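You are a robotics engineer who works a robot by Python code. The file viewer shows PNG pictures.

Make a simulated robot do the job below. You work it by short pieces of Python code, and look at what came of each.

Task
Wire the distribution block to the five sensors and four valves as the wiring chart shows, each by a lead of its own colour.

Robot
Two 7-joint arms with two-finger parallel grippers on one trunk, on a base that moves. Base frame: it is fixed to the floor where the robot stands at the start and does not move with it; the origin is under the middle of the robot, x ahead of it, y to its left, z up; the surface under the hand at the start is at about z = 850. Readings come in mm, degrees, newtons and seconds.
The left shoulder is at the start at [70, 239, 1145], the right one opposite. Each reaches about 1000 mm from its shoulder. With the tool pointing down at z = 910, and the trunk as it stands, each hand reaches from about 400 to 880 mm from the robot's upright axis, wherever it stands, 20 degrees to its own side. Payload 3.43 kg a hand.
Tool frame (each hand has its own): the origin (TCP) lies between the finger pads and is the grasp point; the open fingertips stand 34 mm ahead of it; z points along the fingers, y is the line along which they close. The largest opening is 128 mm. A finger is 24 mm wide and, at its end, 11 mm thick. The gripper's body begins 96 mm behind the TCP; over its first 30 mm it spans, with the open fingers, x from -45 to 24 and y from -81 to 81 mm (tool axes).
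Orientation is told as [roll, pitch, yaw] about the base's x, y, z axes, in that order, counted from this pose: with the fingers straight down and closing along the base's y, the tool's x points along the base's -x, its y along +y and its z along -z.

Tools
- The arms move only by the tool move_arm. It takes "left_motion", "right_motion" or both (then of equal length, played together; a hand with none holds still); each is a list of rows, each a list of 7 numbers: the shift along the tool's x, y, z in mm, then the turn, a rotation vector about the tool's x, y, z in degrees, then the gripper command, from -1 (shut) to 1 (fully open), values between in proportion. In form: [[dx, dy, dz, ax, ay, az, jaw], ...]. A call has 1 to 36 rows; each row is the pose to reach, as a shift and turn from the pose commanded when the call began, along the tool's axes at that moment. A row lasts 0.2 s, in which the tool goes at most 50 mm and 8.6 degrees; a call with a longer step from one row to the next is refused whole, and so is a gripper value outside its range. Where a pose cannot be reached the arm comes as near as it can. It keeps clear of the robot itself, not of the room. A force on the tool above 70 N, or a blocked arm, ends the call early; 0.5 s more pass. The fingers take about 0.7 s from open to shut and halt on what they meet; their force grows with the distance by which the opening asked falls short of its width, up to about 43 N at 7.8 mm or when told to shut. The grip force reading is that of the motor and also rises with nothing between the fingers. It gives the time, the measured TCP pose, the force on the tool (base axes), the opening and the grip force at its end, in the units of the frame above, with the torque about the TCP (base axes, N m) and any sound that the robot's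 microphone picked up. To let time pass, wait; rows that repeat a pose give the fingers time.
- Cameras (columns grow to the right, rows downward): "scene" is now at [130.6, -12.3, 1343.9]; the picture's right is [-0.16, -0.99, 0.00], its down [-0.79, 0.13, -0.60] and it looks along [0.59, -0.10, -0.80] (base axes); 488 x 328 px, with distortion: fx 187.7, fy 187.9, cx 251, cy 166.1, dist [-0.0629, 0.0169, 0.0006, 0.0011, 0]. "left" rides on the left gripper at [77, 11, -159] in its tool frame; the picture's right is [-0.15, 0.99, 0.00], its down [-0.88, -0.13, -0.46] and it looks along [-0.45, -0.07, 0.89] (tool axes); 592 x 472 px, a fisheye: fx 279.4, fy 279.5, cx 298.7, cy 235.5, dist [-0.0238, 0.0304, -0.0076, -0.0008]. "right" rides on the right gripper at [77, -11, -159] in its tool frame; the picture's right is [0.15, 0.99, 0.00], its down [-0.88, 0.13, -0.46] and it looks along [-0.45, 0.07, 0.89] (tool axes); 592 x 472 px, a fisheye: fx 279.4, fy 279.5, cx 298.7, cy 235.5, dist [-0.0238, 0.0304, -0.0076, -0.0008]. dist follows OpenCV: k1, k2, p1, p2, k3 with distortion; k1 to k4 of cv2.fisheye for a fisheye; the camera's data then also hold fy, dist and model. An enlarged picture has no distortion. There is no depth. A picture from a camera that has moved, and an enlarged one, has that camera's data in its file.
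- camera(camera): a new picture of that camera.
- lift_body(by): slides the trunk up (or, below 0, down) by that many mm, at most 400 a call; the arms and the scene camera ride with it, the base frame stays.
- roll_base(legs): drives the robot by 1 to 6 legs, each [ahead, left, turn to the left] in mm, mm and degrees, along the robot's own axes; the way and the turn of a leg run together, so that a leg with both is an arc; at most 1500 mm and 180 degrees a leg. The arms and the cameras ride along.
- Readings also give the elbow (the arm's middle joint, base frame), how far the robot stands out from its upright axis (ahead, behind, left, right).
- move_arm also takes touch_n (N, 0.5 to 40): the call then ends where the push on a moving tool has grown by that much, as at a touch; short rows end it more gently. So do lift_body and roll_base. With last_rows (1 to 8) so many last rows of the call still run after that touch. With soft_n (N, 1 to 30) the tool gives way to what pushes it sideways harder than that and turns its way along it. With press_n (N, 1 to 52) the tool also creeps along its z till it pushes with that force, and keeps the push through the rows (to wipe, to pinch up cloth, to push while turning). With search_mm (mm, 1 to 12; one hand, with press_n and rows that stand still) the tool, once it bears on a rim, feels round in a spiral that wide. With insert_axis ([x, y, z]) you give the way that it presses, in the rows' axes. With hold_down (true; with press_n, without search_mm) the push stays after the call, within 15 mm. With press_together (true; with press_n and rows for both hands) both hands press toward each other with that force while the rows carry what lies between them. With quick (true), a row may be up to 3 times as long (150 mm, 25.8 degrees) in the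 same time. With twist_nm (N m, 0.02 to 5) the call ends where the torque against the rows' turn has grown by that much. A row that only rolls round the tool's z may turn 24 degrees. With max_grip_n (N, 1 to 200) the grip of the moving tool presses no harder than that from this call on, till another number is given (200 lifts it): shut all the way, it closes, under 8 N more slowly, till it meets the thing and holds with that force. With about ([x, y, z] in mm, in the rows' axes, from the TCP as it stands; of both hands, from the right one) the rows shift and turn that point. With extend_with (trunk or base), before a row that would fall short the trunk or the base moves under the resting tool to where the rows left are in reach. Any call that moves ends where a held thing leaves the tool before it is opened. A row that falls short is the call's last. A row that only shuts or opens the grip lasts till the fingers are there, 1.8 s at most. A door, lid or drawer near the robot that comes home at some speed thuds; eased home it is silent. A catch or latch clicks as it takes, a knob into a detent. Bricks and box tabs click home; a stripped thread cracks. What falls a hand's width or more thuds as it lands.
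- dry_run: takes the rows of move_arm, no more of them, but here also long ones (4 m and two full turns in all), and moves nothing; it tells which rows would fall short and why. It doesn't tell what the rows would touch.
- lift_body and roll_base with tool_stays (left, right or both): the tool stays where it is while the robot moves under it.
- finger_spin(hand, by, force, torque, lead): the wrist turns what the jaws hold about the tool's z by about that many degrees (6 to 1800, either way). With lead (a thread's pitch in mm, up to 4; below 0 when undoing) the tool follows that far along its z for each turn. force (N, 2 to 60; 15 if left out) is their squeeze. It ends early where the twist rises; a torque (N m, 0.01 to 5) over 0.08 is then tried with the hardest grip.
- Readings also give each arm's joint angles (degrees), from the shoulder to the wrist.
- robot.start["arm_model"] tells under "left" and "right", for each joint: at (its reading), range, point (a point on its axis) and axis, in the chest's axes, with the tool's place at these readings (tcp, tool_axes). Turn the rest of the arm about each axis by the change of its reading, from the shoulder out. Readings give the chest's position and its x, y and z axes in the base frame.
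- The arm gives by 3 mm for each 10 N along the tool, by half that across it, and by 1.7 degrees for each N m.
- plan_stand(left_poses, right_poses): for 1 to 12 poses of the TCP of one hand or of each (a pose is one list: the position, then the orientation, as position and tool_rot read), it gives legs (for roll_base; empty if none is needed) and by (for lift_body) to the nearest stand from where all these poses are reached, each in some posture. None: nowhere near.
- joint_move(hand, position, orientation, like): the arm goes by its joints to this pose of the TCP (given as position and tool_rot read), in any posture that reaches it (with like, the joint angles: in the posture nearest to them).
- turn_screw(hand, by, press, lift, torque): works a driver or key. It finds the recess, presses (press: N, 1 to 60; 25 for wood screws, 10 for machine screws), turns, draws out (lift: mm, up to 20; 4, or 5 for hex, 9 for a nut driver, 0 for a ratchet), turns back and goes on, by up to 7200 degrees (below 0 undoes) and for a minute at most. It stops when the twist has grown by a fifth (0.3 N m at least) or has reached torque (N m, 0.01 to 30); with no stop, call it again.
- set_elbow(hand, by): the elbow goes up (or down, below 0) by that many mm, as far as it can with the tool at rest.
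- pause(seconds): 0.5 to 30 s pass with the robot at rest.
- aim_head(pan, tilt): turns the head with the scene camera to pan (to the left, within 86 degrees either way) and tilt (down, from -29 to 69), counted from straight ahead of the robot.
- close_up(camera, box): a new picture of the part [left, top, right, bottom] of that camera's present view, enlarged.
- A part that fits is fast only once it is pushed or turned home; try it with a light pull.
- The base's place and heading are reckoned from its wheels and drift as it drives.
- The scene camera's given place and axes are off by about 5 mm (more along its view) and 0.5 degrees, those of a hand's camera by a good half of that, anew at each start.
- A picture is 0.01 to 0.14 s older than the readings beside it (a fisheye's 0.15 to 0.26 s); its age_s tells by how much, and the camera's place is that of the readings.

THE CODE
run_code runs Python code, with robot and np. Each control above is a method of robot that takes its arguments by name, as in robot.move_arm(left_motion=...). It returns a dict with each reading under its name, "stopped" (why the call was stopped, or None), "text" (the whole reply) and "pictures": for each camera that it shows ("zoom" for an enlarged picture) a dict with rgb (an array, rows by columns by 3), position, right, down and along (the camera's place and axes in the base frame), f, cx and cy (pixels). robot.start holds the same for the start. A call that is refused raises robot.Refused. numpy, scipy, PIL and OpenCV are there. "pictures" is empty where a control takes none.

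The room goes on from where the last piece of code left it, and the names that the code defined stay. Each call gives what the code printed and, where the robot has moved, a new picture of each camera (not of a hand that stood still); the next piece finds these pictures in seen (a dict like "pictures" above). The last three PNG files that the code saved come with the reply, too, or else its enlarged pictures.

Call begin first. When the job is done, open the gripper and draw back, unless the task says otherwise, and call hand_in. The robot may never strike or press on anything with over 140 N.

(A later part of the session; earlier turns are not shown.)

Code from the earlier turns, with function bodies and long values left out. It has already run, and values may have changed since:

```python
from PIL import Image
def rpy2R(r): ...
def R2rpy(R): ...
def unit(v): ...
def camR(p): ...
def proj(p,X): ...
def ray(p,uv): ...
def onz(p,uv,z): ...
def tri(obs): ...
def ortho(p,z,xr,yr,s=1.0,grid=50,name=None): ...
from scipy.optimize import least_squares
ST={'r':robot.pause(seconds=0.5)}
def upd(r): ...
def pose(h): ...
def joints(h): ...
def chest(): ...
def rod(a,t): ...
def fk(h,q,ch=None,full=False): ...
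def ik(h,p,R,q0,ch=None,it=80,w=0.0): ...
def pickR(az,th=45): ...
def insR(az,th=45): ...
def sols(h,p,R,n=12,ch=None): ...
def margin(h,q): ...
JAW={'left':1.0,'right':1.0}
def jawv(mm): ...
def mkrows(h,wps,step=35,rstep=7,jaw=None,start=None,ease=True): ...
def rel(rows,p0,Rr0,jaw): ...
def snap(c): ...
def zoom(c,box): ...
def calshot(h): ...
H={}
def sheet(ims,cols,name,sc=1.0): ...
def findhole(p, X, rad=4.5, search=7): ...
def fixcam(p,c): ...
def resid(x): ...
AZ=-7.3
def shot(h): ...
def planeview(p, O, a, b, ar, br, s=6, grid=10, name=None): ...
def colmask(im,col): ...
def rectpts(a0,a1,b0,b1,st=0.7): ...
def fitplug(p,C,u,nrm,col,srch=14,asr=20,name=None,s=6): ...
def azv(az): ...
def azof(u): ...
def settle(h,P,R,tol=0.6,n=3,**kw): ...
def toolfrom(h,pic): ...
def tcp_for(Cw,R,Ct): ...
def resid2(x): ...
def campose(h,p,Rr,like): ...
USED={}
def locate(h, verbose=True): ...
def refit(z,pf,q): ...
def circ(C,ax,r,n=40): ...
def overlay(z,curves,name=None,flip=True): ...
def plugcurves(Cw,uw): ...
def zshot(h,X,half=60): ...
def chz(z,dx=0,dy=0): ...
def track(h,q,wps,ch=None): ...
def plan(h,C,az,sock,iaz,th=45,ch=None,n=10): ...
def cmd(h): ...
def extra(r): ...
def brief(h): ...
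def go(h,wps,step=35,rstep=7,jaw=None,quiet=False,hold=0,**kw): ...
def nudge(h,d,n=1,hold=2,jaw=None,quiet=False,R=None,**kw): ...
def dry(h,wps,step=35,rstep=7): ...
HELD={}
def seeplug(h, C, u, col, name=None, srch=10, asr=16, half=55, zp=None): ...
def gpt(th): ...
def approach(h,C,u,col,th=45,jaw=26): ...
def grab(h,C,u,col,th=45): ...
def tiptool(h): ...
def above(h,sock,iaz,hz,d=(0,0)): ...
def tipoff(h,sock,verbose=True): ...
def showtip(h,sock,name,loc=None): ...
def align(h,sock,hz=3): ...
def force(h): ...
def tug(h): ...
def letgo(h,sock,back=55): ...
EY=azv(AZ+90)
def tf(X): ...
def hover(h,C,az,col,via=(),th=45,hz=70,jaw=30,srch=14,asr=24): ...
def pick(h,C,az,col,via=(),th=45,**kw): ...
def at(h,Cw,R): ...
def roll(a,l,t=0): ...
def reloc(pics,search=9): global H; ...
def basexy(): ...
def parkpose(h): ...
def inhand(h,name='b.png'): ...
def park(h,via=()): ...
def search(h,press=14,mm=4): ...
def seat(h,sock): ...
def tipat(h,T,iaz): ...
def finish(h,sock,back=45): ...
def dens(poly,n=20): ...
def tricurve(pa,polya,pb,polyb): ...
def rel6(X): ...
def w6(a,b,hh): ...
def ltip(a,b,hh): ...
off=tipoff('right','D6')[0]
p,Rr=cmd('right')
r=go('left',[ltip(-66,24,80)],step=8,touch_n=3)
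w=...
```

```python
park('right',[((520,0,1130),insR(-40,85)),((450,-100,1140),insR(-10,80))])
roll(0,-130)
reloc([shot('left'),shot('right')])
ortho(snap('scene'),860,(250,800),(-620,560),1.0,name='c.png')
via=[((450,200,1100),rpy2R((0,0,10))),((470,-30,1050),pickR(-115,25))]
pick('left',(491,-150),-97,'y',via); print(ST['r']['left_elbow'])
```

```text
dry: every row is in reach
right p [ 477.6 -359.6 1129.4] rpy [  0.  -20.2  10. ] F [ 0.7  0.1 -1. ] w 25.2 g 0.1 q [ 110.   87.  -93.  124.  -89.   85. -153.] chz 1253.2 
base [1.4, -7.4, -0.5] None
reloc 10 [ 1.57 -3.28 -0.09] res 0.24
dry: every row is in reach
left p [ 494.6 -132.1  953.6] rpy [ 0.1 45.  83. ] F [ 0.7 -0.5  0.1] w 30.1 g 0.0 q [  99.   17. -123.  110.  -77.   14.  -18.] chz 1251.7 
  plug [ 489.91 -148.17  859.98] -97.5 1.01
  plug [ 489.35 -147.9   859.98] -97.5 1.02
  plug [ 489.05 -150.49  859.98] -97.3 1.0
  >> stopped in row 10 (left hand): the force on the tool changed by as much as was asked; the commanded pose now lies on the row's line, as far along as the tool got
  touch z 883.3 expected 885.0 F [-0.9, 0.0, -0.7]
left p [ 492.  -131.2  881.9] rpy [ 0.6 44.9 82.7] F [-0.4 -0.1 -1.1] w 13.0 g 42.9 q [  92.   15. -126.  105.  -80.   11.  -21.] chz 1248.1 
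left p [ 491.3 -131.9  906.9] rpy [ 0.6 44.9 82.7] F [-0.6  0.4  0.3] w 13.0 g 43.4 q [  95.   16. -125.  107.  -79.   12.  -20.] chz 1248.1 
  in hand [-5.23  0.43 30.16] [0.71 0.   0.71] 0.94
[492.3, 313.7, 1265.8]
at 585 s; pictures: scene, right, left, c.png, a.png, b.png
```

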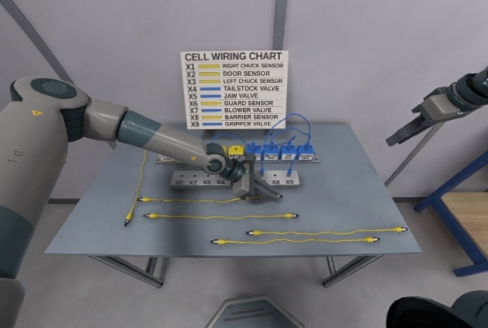

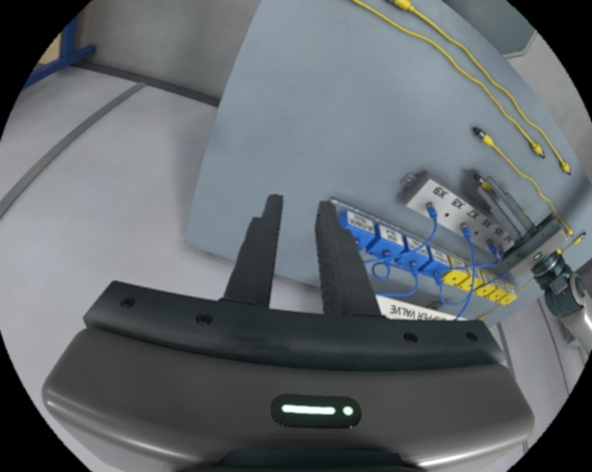

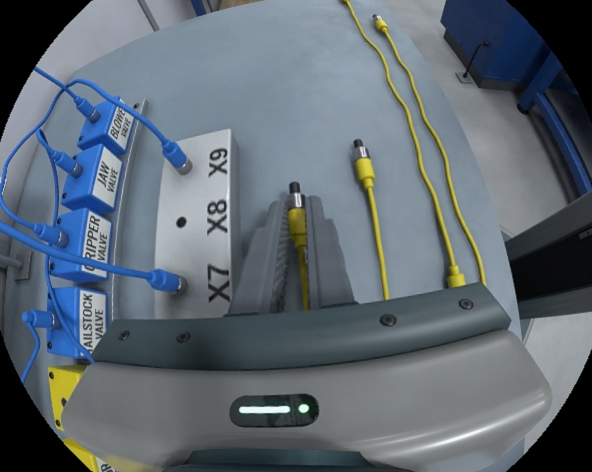

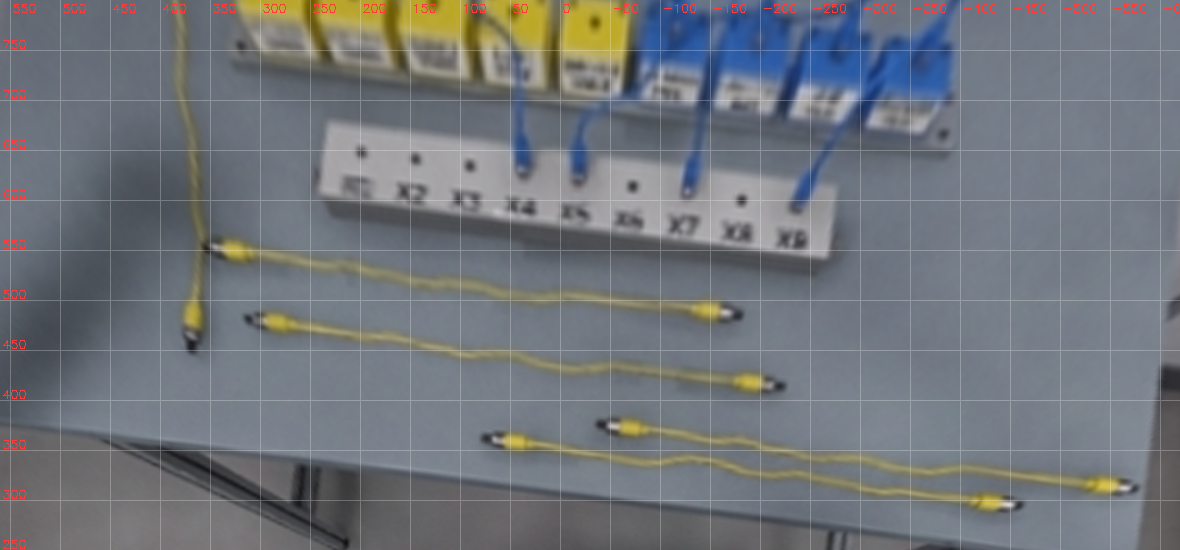

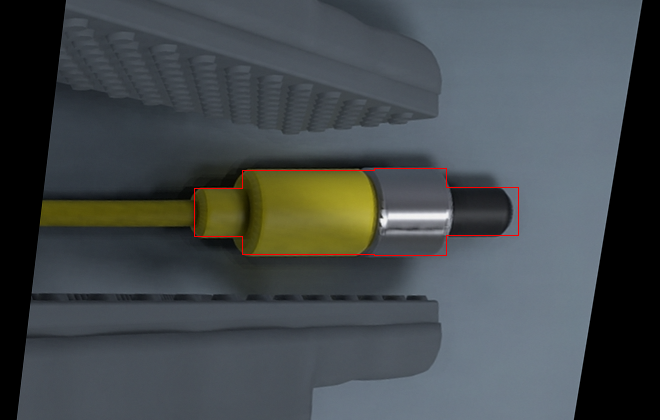

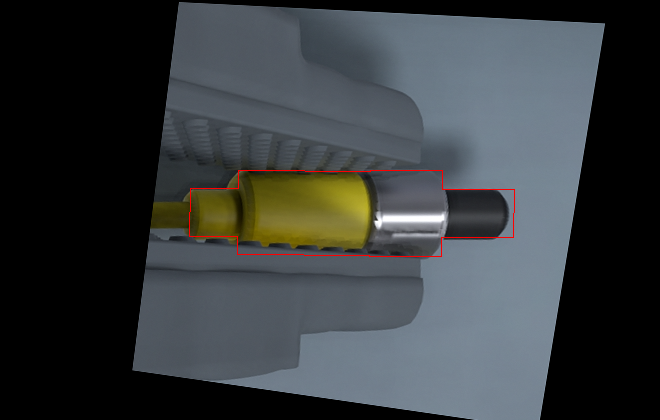

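```python
Rp=cmd('left')[1]
Pi,Ri=above('left','X8',-10,28)
w=[at('left',(470,-185,950),Rp),(Pi+[-75,-10,40],Ri)]
w2=[(Pi+[-20,0,12],Ri),(Pi,Ri)]
if dry('left',w+w2):
    go('left',w,step=16,rstep=5)
    r=go('left',w2,step=10,touch_n=3.5,hold=1)
    if not r['stopped']: align('left','X8')
    overlay(zshot('right',[540,-60,920],80),[],'b.png');
```

```text
dry: every row is in reach
left p [ 481.2 -185.   998.9] rpy [ -0.1 -45.5  -9.7] F [-0.2 -0.5 -0.4] w 13.0 g 43.0 q [ 107.  -15. -116.  117. -127.   84.  -47.] chz 1246.1 
left p [ 556.2 -174.9  958.4] rpy [ -0.1 -45.5  -9.7] F [0.2 0.4 0.3] w 13.0 g 42.8 q [ 103.  -11. -122.  109. -133.   76.  -53.] chz 1246.1 
  holes ['X2', 'X3', 'X6', 'X8'] shift [ 1.45 -5.87 -1.08] rot [-0.03 -0.08  0.04] res 0.1344854781242475
  off [ 1.09 -4.55 25.99]
  holes ['X3', 'X6', 'X8'] shift [ 0.66 -6.5  -3.36] rot [ 0.04 -0.2   1.31] res 4.545029958354803
  off [ 0.16  0.33 -0.41]
  holes ['X6', 'X8'] shift [ 1.38 -5.52 -2.89] rot [ 0.03 -0.11  0.03] res 0.09338248034666208
  off [ 0.34 -0.87  5.11]
at 599 s; pictures: scene, left, a.png, b.png
```

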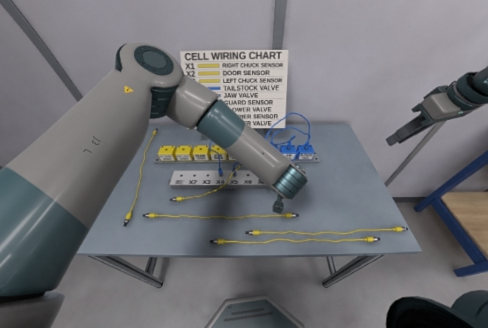

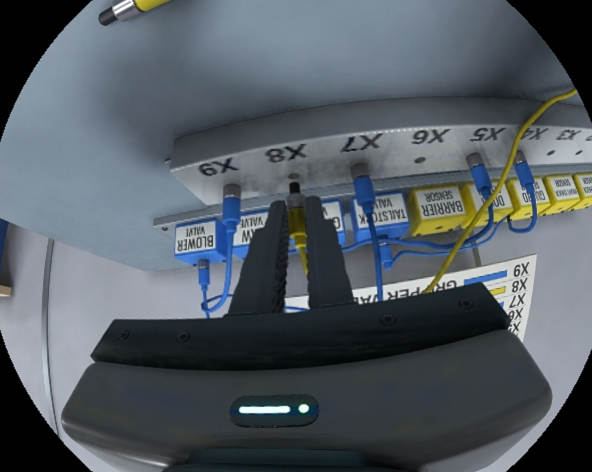

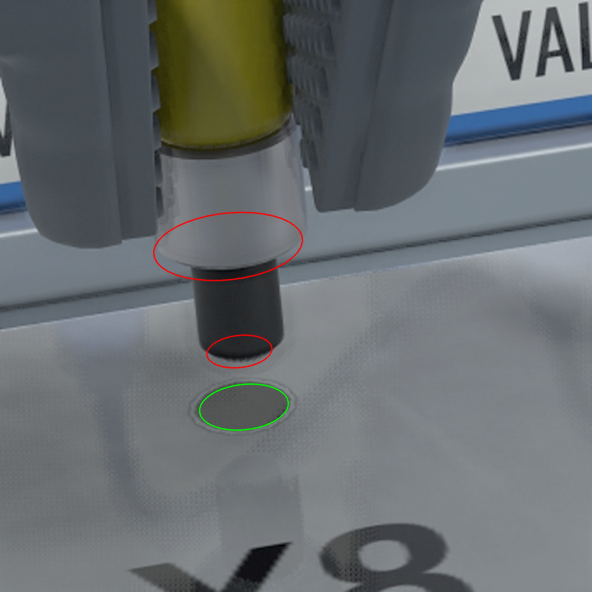

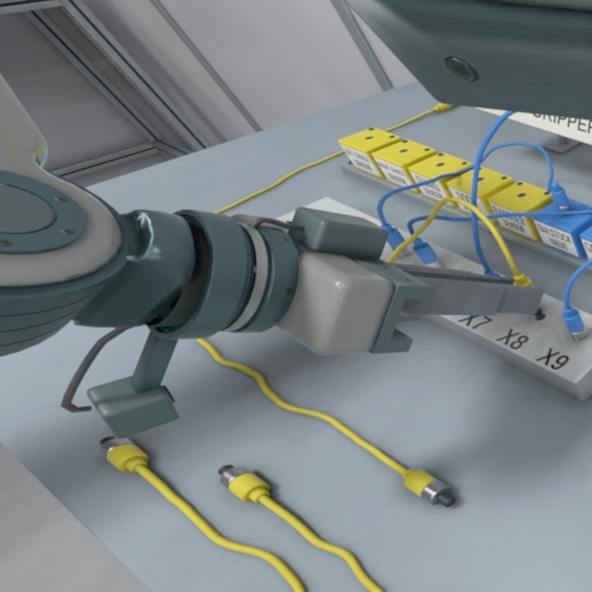

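```python
def locate(h,verbose=True):
    pf=shot(h); obs=[]; tipuv=None
    if h in HELD and JAW[h]==-1:
        pt,Rt=toolfrom(h,pf); tipuv=proj(pf,pt+Rt@tiptool(h))
    for n,X in H.items():
        if n in USED: continue
        d=X-pf['position']
        if np.degrees(np.arccos(-d[2]/np.linalg.norm(d)))>72: continue
        if tipuv is not None and np.linalg.norm(proj(pf,X)-tipuv)<13: continue
        f=findhole(pf,X,search=8)
        if f is not None: obs.append((n,f[0]))
    def rs(c):
        q=fixcam(pf,c); return np.r_[np.concatenate([(proj(q,H[n])-uv)/0.25 for n,uv in obs]) if obs else [],c[:3]/2.0,c[3:]/0.15]
    o=least_squares(rs,np.zeros(6),loss='soft_l1'); q=fixcam(pf,o.x)
    if verbose: print('  holes',[n for n,_ in obs],'shift',q['position']-pf['position'],'rot',o.x[3:],'res',round(np.abs(rs(o.x)[:-6]).max()*.25,2) if obs else None)
    return toolfrom(h,q),pf,q
nudge('left',[0,0,-1.5],hold=1,quiet=True)
if finish('left','X8',55):
    nudge('left',[-15,-10,90],n=9,hold=0,touch_n=3.5)
    park('left',[((450,-20,1110),insR(-15,70))])
    ortho(snap('scene'),860,(250,800),(-620,560),1.0,name='b.png')
```

```text
0 927.2 [-0.7  0.3  2.3] 
    1 926.8 [-0.6  1.   3.9] 
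    2 925.0 [1.2 1.2 7.3] 
    3 924.0 [-0.4  1.2 10.1] 
    4 921.1 [-1.2  3.   8.8] 
  >> heard: snap
    5 919.0 [-0.5  2.8  9.5] snap
    6 918.9 [-0.4  1.6 14.6] snap
  tip [ -1.11  -0.46 -11.95] snapped True
  pull [ 0.3 -1.3 -5.3] rise 0.5
left p [ 517.4 -164.7  957.8] rpy [ -0.1 -45.4  -9.6] F [0.  0.2 0.5] w 24.6 g 0.0 q [ 101.  -11. -120.  115. -134.   82.  -50.] chz 1248.8 
left p [ 500.4 -174.9 1047.4] rpy [ -0.1 -45.4  -9.6] F [-0.6 -0.7  0.5] w 24.6 g 0.1 q [ 109.  -10. -110.  118. -124.   84.  -53.] chz 1248.8 
dry: every row is in reach
left p [ 497.3  447.1 1128.2] rpy [  0.  -20.1 -19.7] F [-0.3 -0.6  0.2] w 24.6 g 0.1 q [ 121.   84. -106.  122.  -86.   82. -162.] chz 1246.7
at 624 s; pictures: scene, left, a.png, b.png
```

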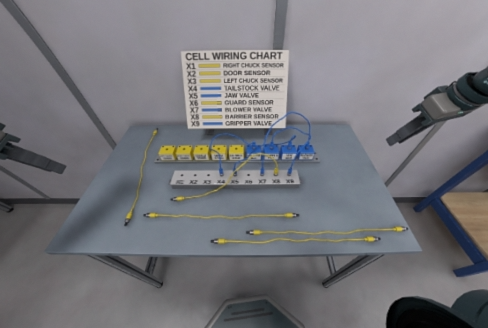

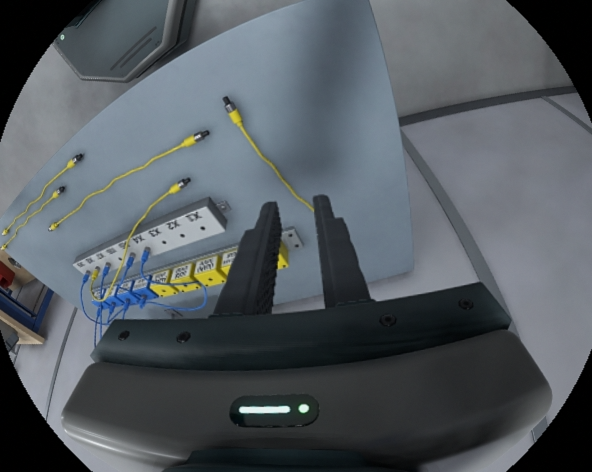

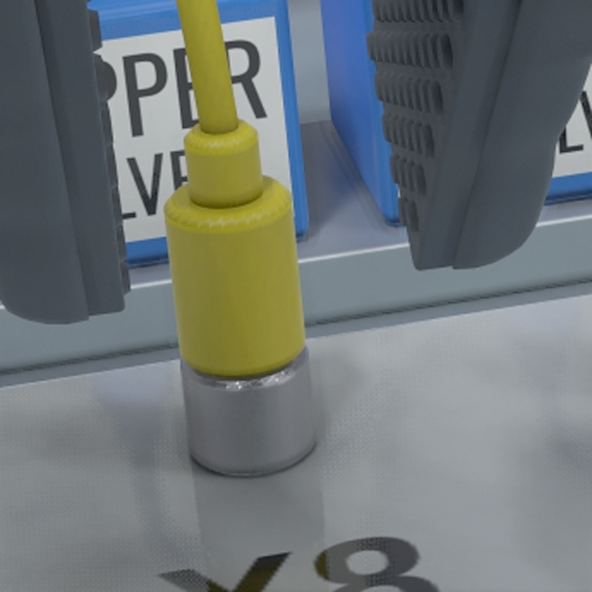

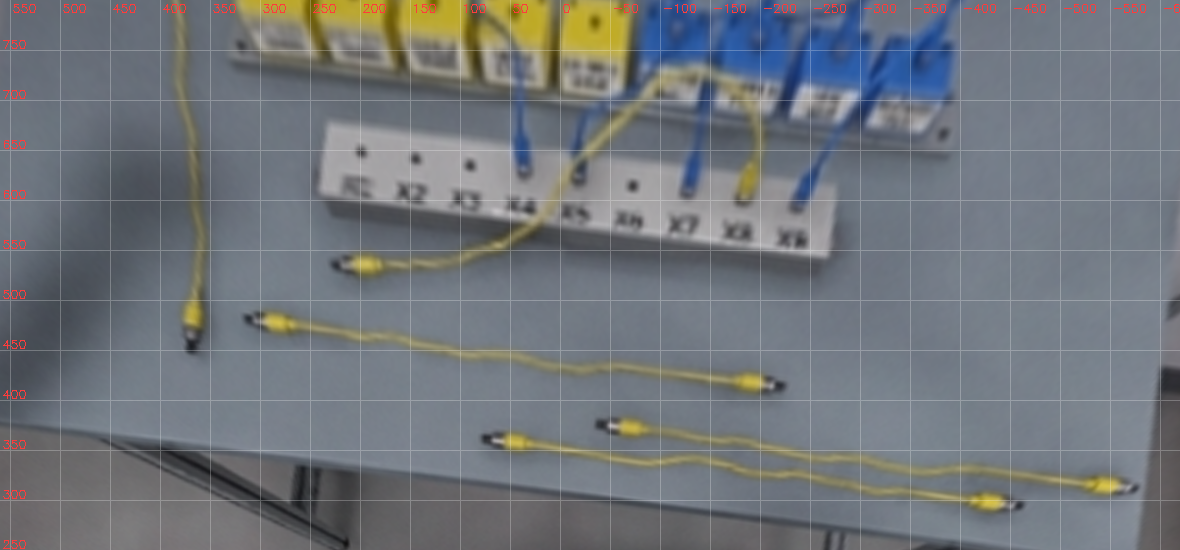

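```python
roll(0,190)
reloc([shot('left'),shot('right')])
via=[((430,-100,1120),rpy2R((0,0,-20))),((480,90,1070),pickR(95,25))]
pick('right',(536,195),90,'y',via); print(ST['r']['right_elbow'])
```

```text
base [1.2, 180.0, -0.7] None
reloc 13 [-1.5   4.65 -0.09] res 0.07
dry: every row is in reach
right p [538.  178.1 957.4] rpy [  0.1  45.  -90. ] F [ 0.8 -0.2  0.6] w 30.2 g 0.1 q [ 83.  38. -99. 113. -84.  37. -24.] chz 1244.3 
  plug [534.69 191.32 859.99] 89.8 1.01
  plug [534.93 194.39 860.05] 89.5 1.01
  plug [535.43 194.53 860.06] 89.5 1.0
  >> stopped in row 10 (right hand): the force on the tool changed by as much as was asked; the commanded pose now lies on the row's line, as far along as the tool got
  touch z 883.2 expected 885.0 F [0.9, -0.3, 0.6]
right p [534.9 175.2 882.6] rpy [ -0.2  44.9 -90.6] F [-0.7  1.  -0.2] w 13.1 g 43.1 q [  75.   37. -101.  108.  -88.   33.  -28.] chz 1246.8 
right p [535.6 175.2 906.6] rpy [ -0.2  44.7 -90.8] F [0.1 0.6 0.3] w 13.1 g 42.9 q [  77.   38. -100.  110.  -88.   34.  -26.] chz 1246.8 
  in hand [-4.04 -0.44 31.36] [0.71 0.01 0.71] 0.94
[416.9, -297.8, 1163.1]
at 640 s; pictures: scene, right, left, a.png, b.png
```

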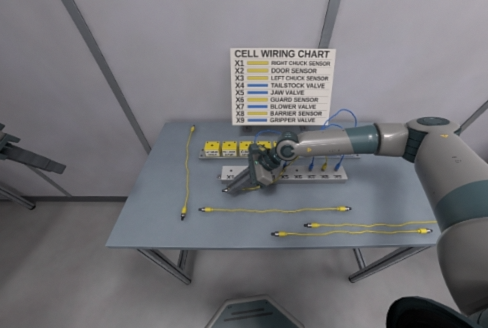

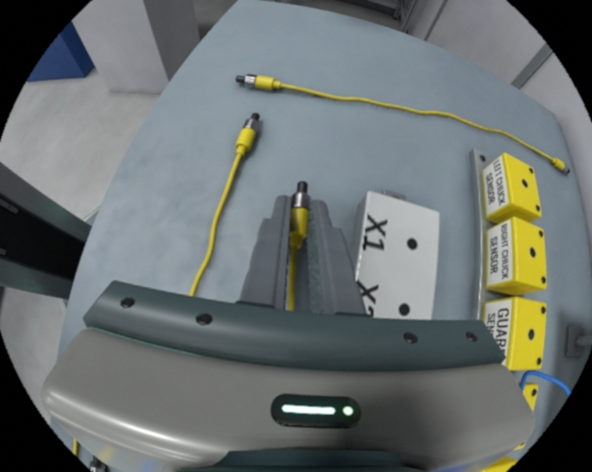

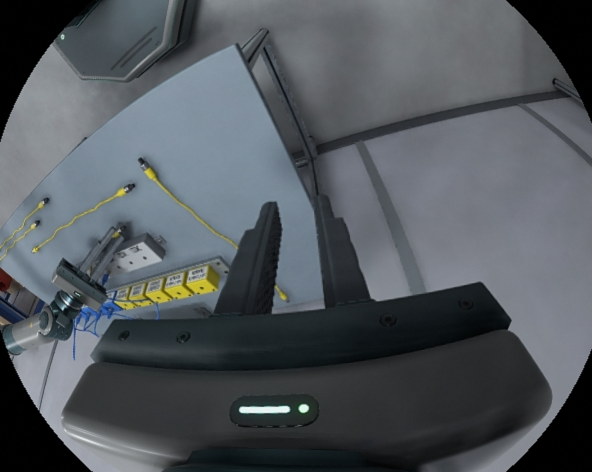

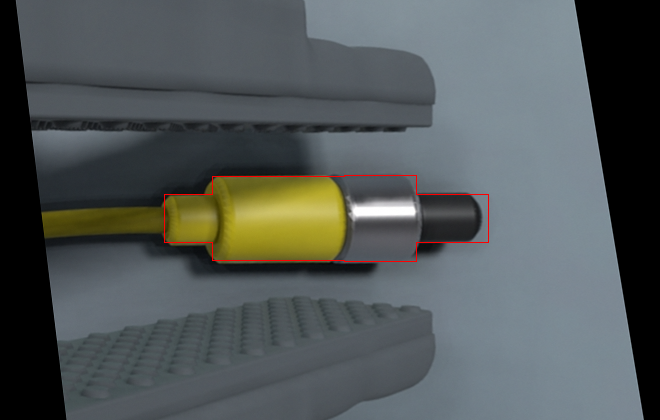

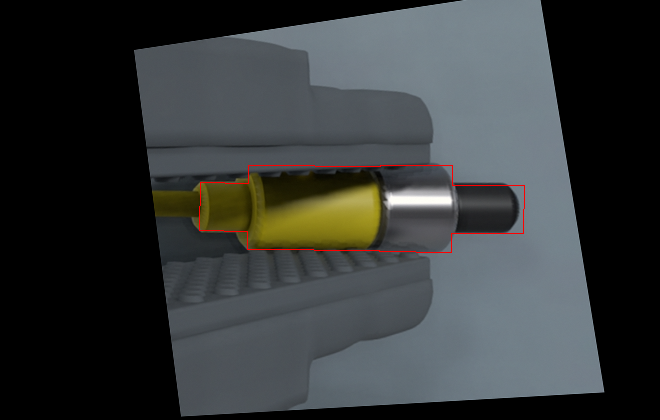

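```python
Rp=cmd('right')[1]
w=[at('right',(525,175,965),Rp),at('right',(520,130,985),insR(-72))]
w2=[tipat('right',(560,70,1020),-76),tipat('right',(630,10,1045),-82),tipat('right',(700,-20,1030),-85)]
if dry('right',w+w2):
    go('right',w,step=12,rstep=4)
    Image.fromarray(zshot('scene',[600,-60,1000],70)['rgb']).save('a.png')
    go('right',w2,step=10,rstep=4,touch_n=3)
    Image.fromarray(zshot('scene',[640,-80,1000],70)['rgb']).save('b.png')
```

```text
dry: every row is in reach
right p [ 512.8  155.  1003.7] rpy [  0.2 -45.1 -72.3] F [-0.9  0.   0. ] w 13.1 g 42.8 q [ 108.   -9. -121.  101.  -82.   99.   -7.] chz 1247.2 
right p [ 699.     5.  1080.4] rpy [  0.1 -45.1 -85. ] F [ 0.6  0.3 -0.3] w 13.1 g 42.7 q [ 110.    5. -126.   74.  -86.  101.  -36.] chz 1246.7
at 659 s; pictures: scene, right, a.png, b.png
```

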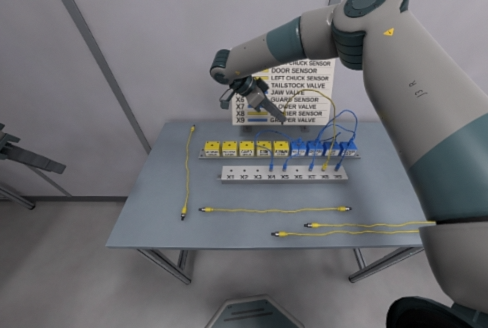

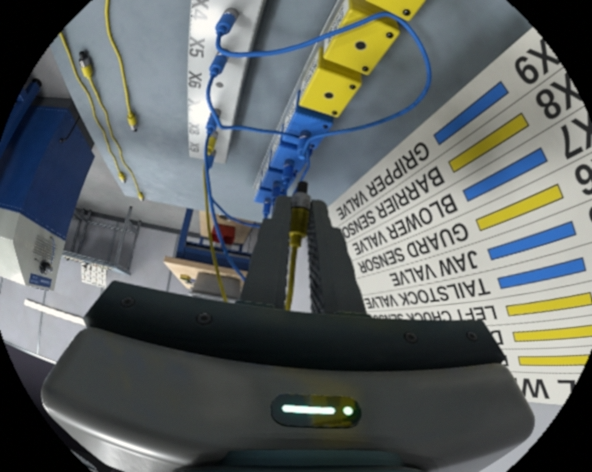

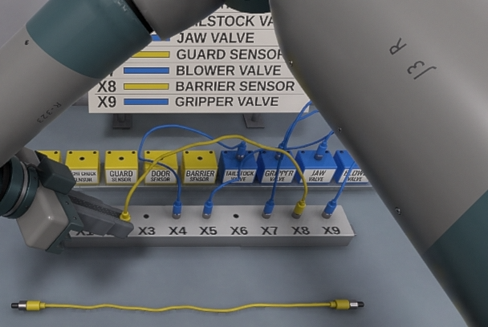

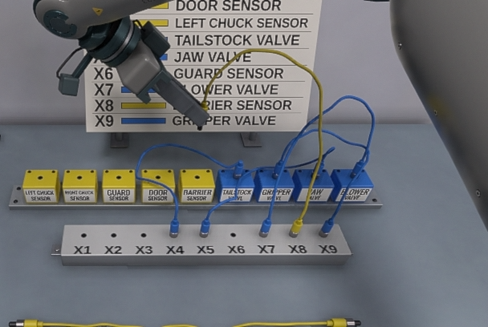

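```python
P3,Ri3=above('right','D5',-85,28)
w=[(P3+[0,3,30],Ri3),(P3,Ri3)]
if dry('right',w):
    r=go('right',w,step=10,rstep=4,touch_n=3,hold=1)
    if not r['stopped']: align('right','D5')
Image.fromarray(zshot('scene',[640,-80,1000],70)['rgb']).save('b.png')
```

```text
dry: every row is in reach
right p [720.  -10.6 986.2] rpy [  0.1 -45.1 -85. ] F [-0.3 -0.2 -0.6] w 13.1 g 42.9 q [ 101.    4. -129.   68.  -91.   96.  -36.] chz 1246.7 
  holes ['D4', 'D5', 'X6'] shift [-0.99 -0.59 -0.38] rot [-0.01  0.05  0.1 ] res 0.64
  off [ 0.65 -1.66 26.95]
  holes ['D4'] shift [-0.54 -0.69  0.57] rot [-0.01 -0.01 -0.  ] res 0.01
  off [-0.48 -0.91  2.95]
  holes ['D4', 'X6'] shift [-0.82 -0.39 -1.86] rot [ 0.1  -0.04  0.13] res 0.13
  off [ 0.42 -0.08  2.77]
at 667 s; pictures: scene, right, a.png, b.png
```

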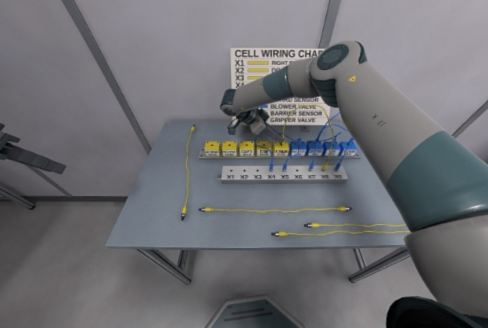

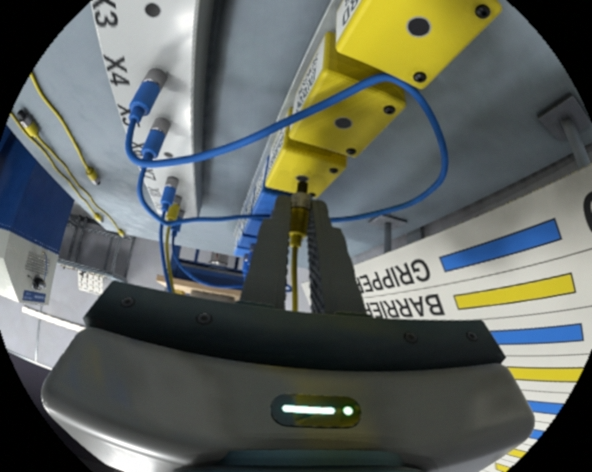

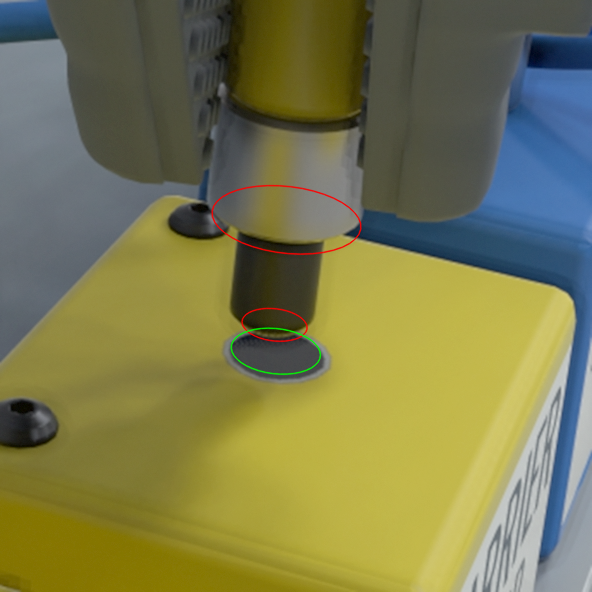

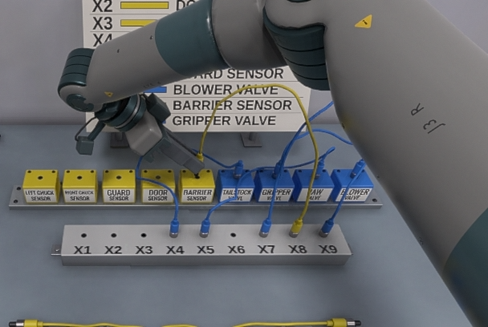

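```python
if finish('right','D5'):
    r=nudge('right',[-10,50,80],n=10,hold=0,touch_n=3.5)
    w=[((640,110,1120),insR(-60,80))]
    if not r['stopped'] and dry('right',w): go('right',w,step=20)
    z=zshot('right',[660,30,910],120); overlay(z,[],'c.png')
Image.fromarray(zshot('scene',[640,-40,960],75)['rgb']).save('b.png')
```

```text
0 953.3 [ 1.2 -2.9  3.5] 
    1 951.8 [-1.  -2.7  3.5] 
    2 949.8 [-2.  -3.3  5.7] 
    3 949.8 [-1.2 -3.7  9.2] 
    4 948.2 [-1.1 -2.5 10. ] 
  >> heard: snap
    5 945.1 [-1.3 -2.9  8.8] snap
    6 944.6 [-2.6 -3.5  9.9] snap
    7 944.6 [-1.5 -2.4 13.6] snap
  tip [ -0.11  -2.36 -14.2 ] snapped True
  pull [ 0.7 -4.4 -4.1] rise 0.3
right p [716.2  21.2 976. ] rpy [ -0.2 -45.1 -84.9] F [ 0.3 -0.3 -0.2] w 25.1 g 0.0 q [  99.    0. -128.   65.  -91.   97.  -36.] chz 1246.8 
right p [ 706.1   72.1 1057.6] rpy [ -0.2 -45.1 -84.9] F [-0.7  0.4  0. ] w 25.1 g 0.0 q [ 105.   -3. -124.   64.  -87.  104.  -37.] chz 1246.8 
dry: every row is in reach
right p [ 638.4  110.1 1119.3] rpy [  0.1 -10.3 -59.8] F [ 0.5 -0.3  0. ] w 25.1 g 0.1 q [ 111.   17. -105.   90.  -78.   88.  -51.] chz 1247.4
at 691 s; pictures: scene, right, a.png, c.png, b.png
```

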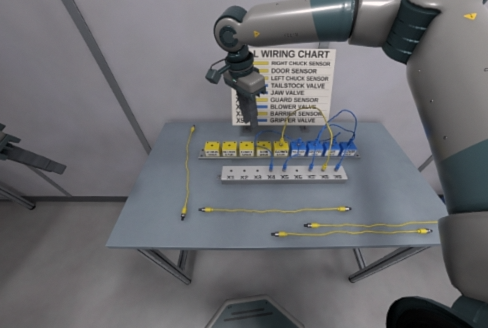

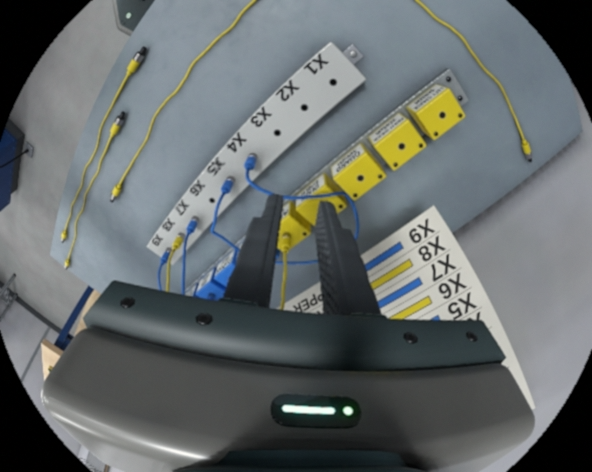

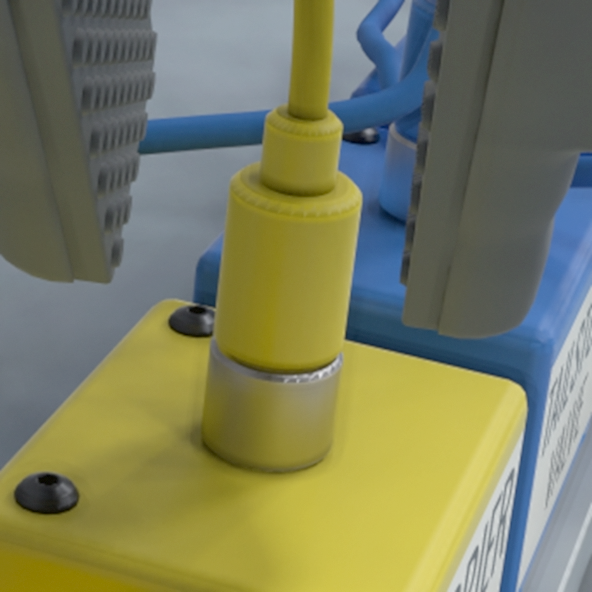

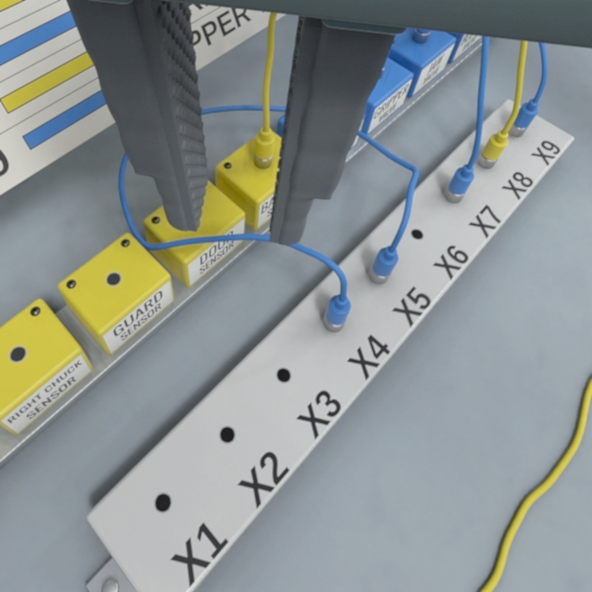

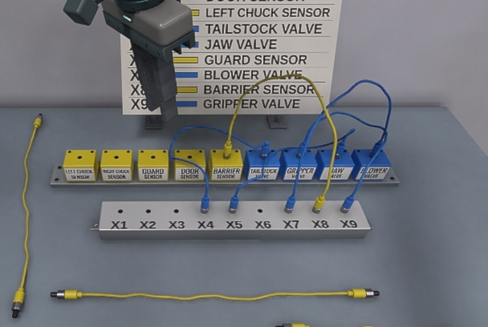

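```python
park('right',[((500,60,1140),insR(-30,85)),((440,-80,1150),insR(-10,80))])
w=[((520,450,1100),rpy2R((0,5,-10)))]
go('left',w)
ortho(shot('left'),860,(350,1020),(100,620),1.2,name='c.png')
pick('left',(485,370),177,'y')
```

```text
dry: every row is in reach
right p [ 480.6 -302.7 1129.4] rpy [  0.2 -20.   10.1] F [-0.6 -0.2 -0.1] w 25.1 g 0.1 q [ 112.   87.  -94.  123.  -88.   86. -154.] chz 1247.1 
left p [ 520.6  449.4 1100.6] rpy [  0.2   5.1 -10. ] F [-0.5 -0.4 -0.7] w 24.6 g 0.0 q [ 114.   50. -107.  115.  -72.   88. -128.] chz 1245.8 
dry: every row is in reach
left p [506.1 368.4 955. ] rpy [ 0.6 44.9 -2.3] F [0.9 0.1 0.8] w 30.1 g 0.0 q [  92.   29. -113.   85.  -52.   98. -132.] chz 1246.3 
  plug [481.76 363.13 860.08] 173.0 1.03
  plug [483.18 363.17 860.02] 173.0 1.02
  plug [484.06 363.68 860.  ] 173.1 1.02
  >> stopped in row 10 (left hand): the force on the tool changed by as much as was asked; the commanded pose now lies on the row's line, as far along as the tool got
  touch z 883.0 expected 885.0 F [-0.1, -0.5, 0.7]
left p [502.7 361.4 883.2] rpy [ 0.4 45.  -6.7] F [-0.4  0.2  0.5] w 13.1 g 43.3 q [  86.   26. -115.   81.  -57.   95. -137.] chz 1246.5 
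left p [502.8 361.4 907. ] rpy [ 0.3 45.  -6.5] F [ 0.2 -0.4 -0.3] w 13.1 g 43.2 q [  88.   26. -114.   83.  -56.   96. -136.] chz 1246.4 
  in hand [-3.81  0.42 31.58] [ 0.71 -0.    0.71] 0.94
at 708 s; pictures: scene, right, left, c.png, a.png, b.png
```

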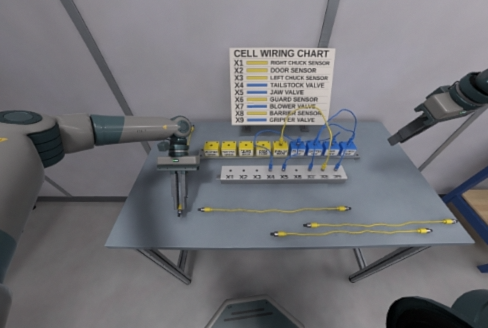

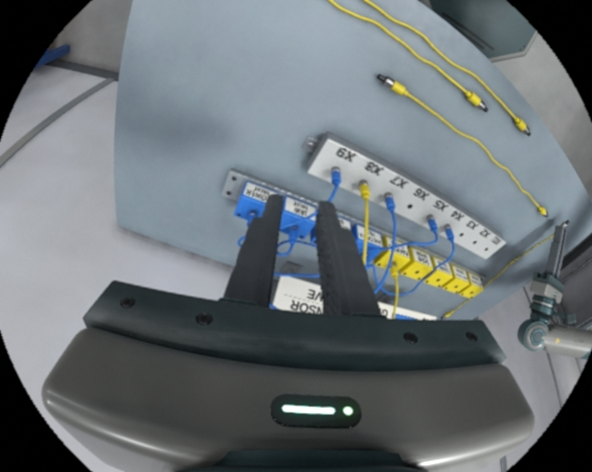

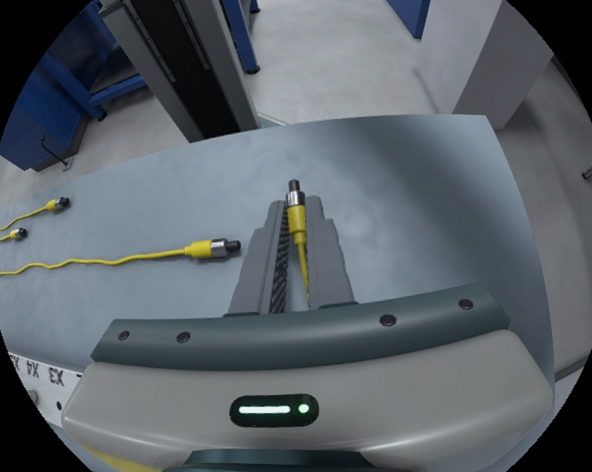

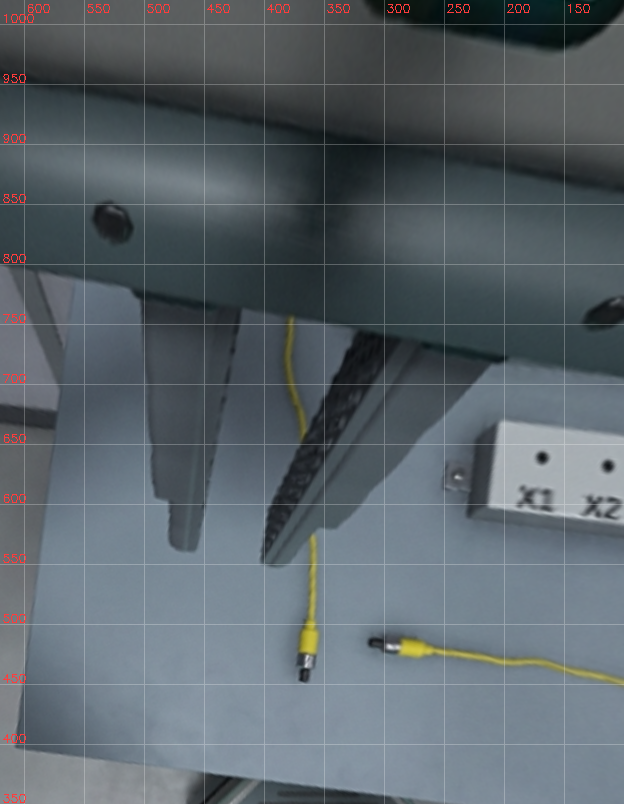

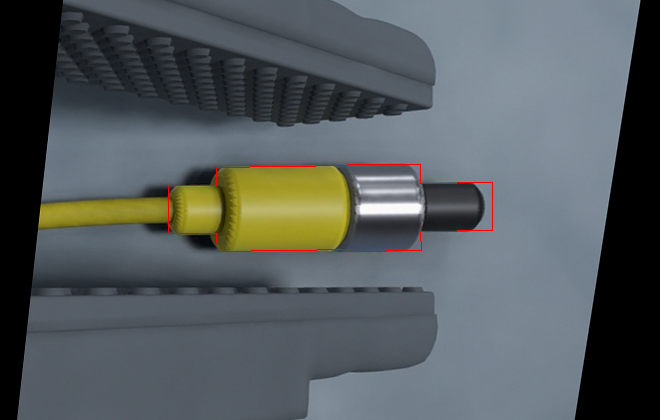

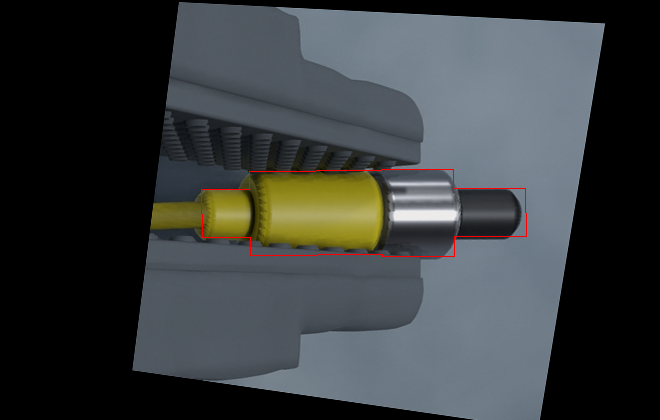

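```python
Rp=cmd('left')[1]
w=[at('left',(440,390,980),Rp),at('left',(330,450,1100),pickR(168,35)),at('left',(295,470,1135),pickR(165,30))]
if dry('left',w): go('left',w,step=16,rstep=4)
ortho(snap('scene'),860,(300,1020),(-100,620),1.0,name='b.png');
```

```text
dry: every row is in reach
left p [ 306.4  467.  1163.6] rpy [  0.1  30.3 -15.2] F [-0.9  0.4 -1. ] w 13.1 g 43.1 q [ 121.   56. -103.  134.  -43.  102. -117.] chz 1242.1
at 713 s; pictures: scene, left, b.png
```

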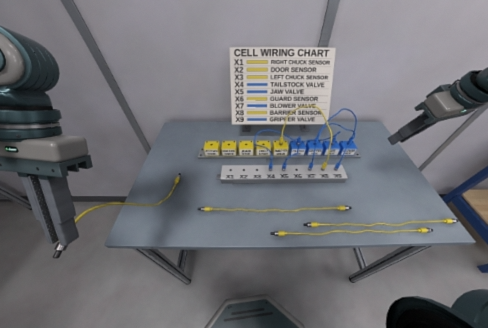

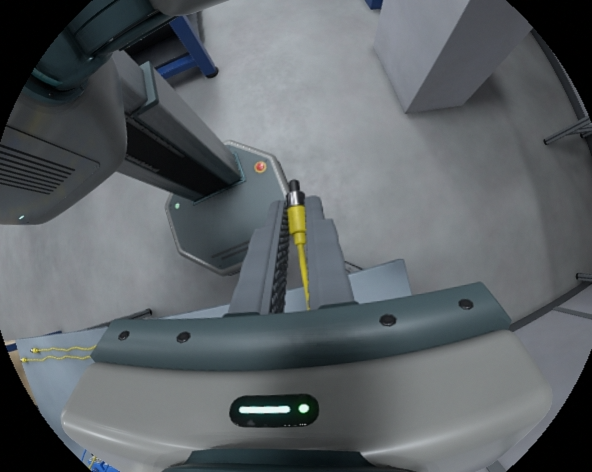

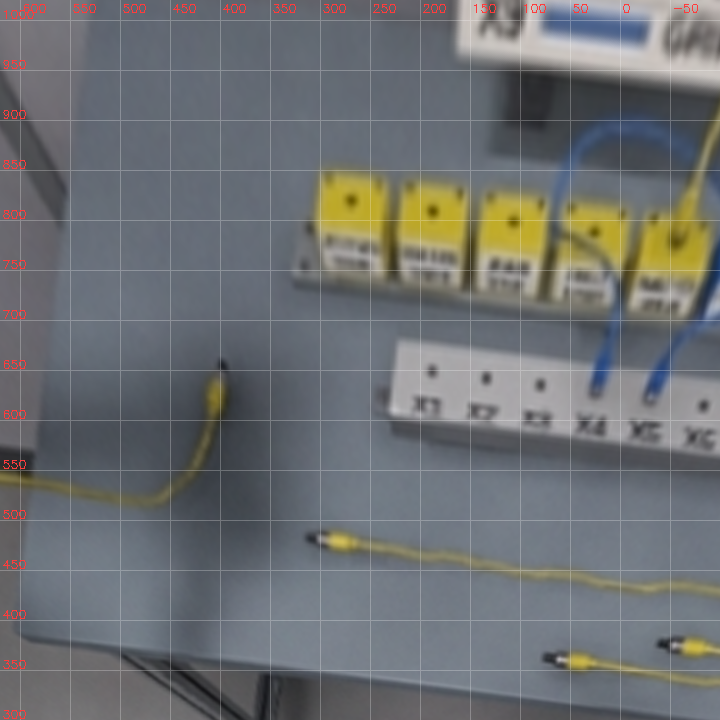

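```python
Pi,Ri=above('left','D4',-25,30)
w=[at('left',(400,230,1080),rpy2R((0,15,0))),at('left',(560,110,1050),rpy2R((0,-25,-15))),(Pi+[-30,10,60],Ri)]
w2=[(Pi+[0,0,30],Ri),(Pi,Ri)]
if dry('left',w+w2):
    go('left',w,step=18,rstep=5)
    r=go('left',w2,step=10,touch_n=3,hold=1)
    print(tipoff('left','D4')[0])
    overlay(zshot('left',H['D4']+[0,0,15],70),[],'a.png')
    overlay(zshot('right',[690,60,940],50),[],'b.png');
```

```text
dry: every row is in reach
left p [ 677.1   56.5 1049.6] rpy [  0.2 -44.9 -24.9] F [0.2 0.5 0.5] w 13.1 g 43.4 q [ 108.    6. -116.  102. -128.   54.  -87.] chz 1244.0 
left p [705.9  45.3 989.8] rpy [  0.2 -44.9 -24.8] F [ 0.   0.  -0.2] w 13.1 g 43.5 q [ 101.    4. -118.   94. -133.   51.  -88.] chz 1243.9 
  holes ['D1', 'D2', 'D3', 'D4', 'X6'] shift [-0.15 -0.91 -0.13] rot [-0.08 -0.09  0.02] res 0.18
[-0.61 -1.13 29.71]
at 724 s; pictures: scene, left, a.png, b.png
```

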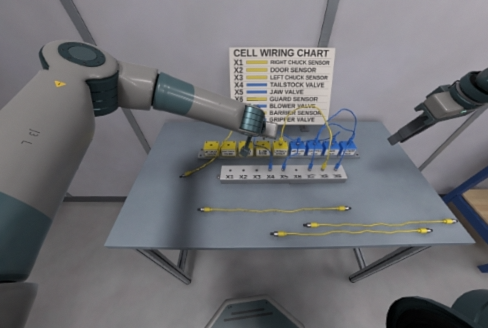

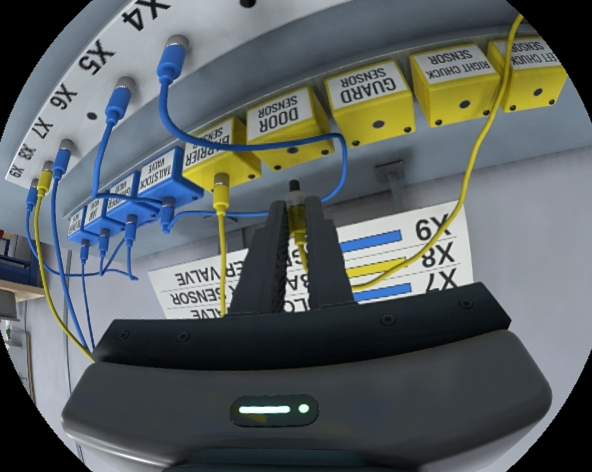

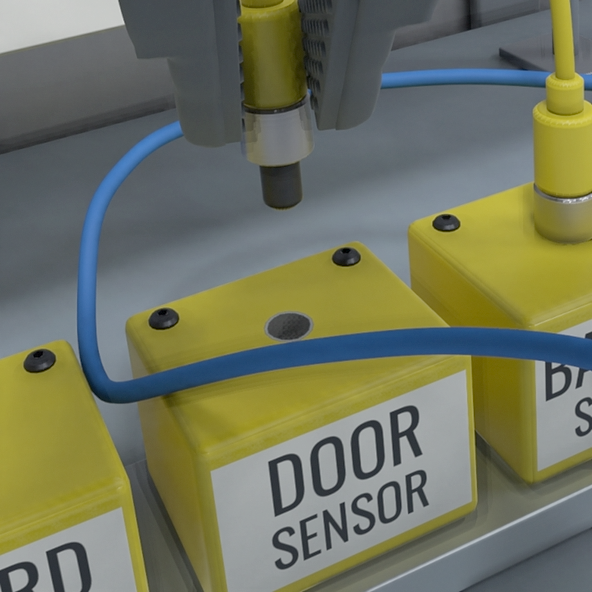

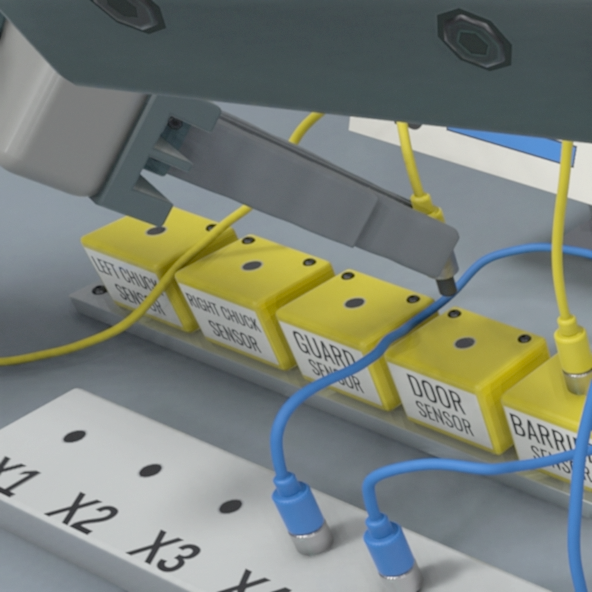

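```python
align('left','D4')
overlay(zshot('right',H['D4']+[0,0,15],25),[],'b.png');
```

```text
holes ['D1', 'D2', 'D3', 'D4', 'X6'] shift [-0.15 -0.91 -0.12] rot [-0.08 -0.09  0.02] res 0.18
  off [-0.61 -1.12 29.71]
  holes ['D1', 'D2', 'D3', 'X6'] shift [ 0.3   0.04 -0.2 ] rot [-0.03 -0.2   0.15] res 0.09
  off [0.26 0.48 3.8 ]
at 726 s; pictures: scene, left, a.png, b.png
```

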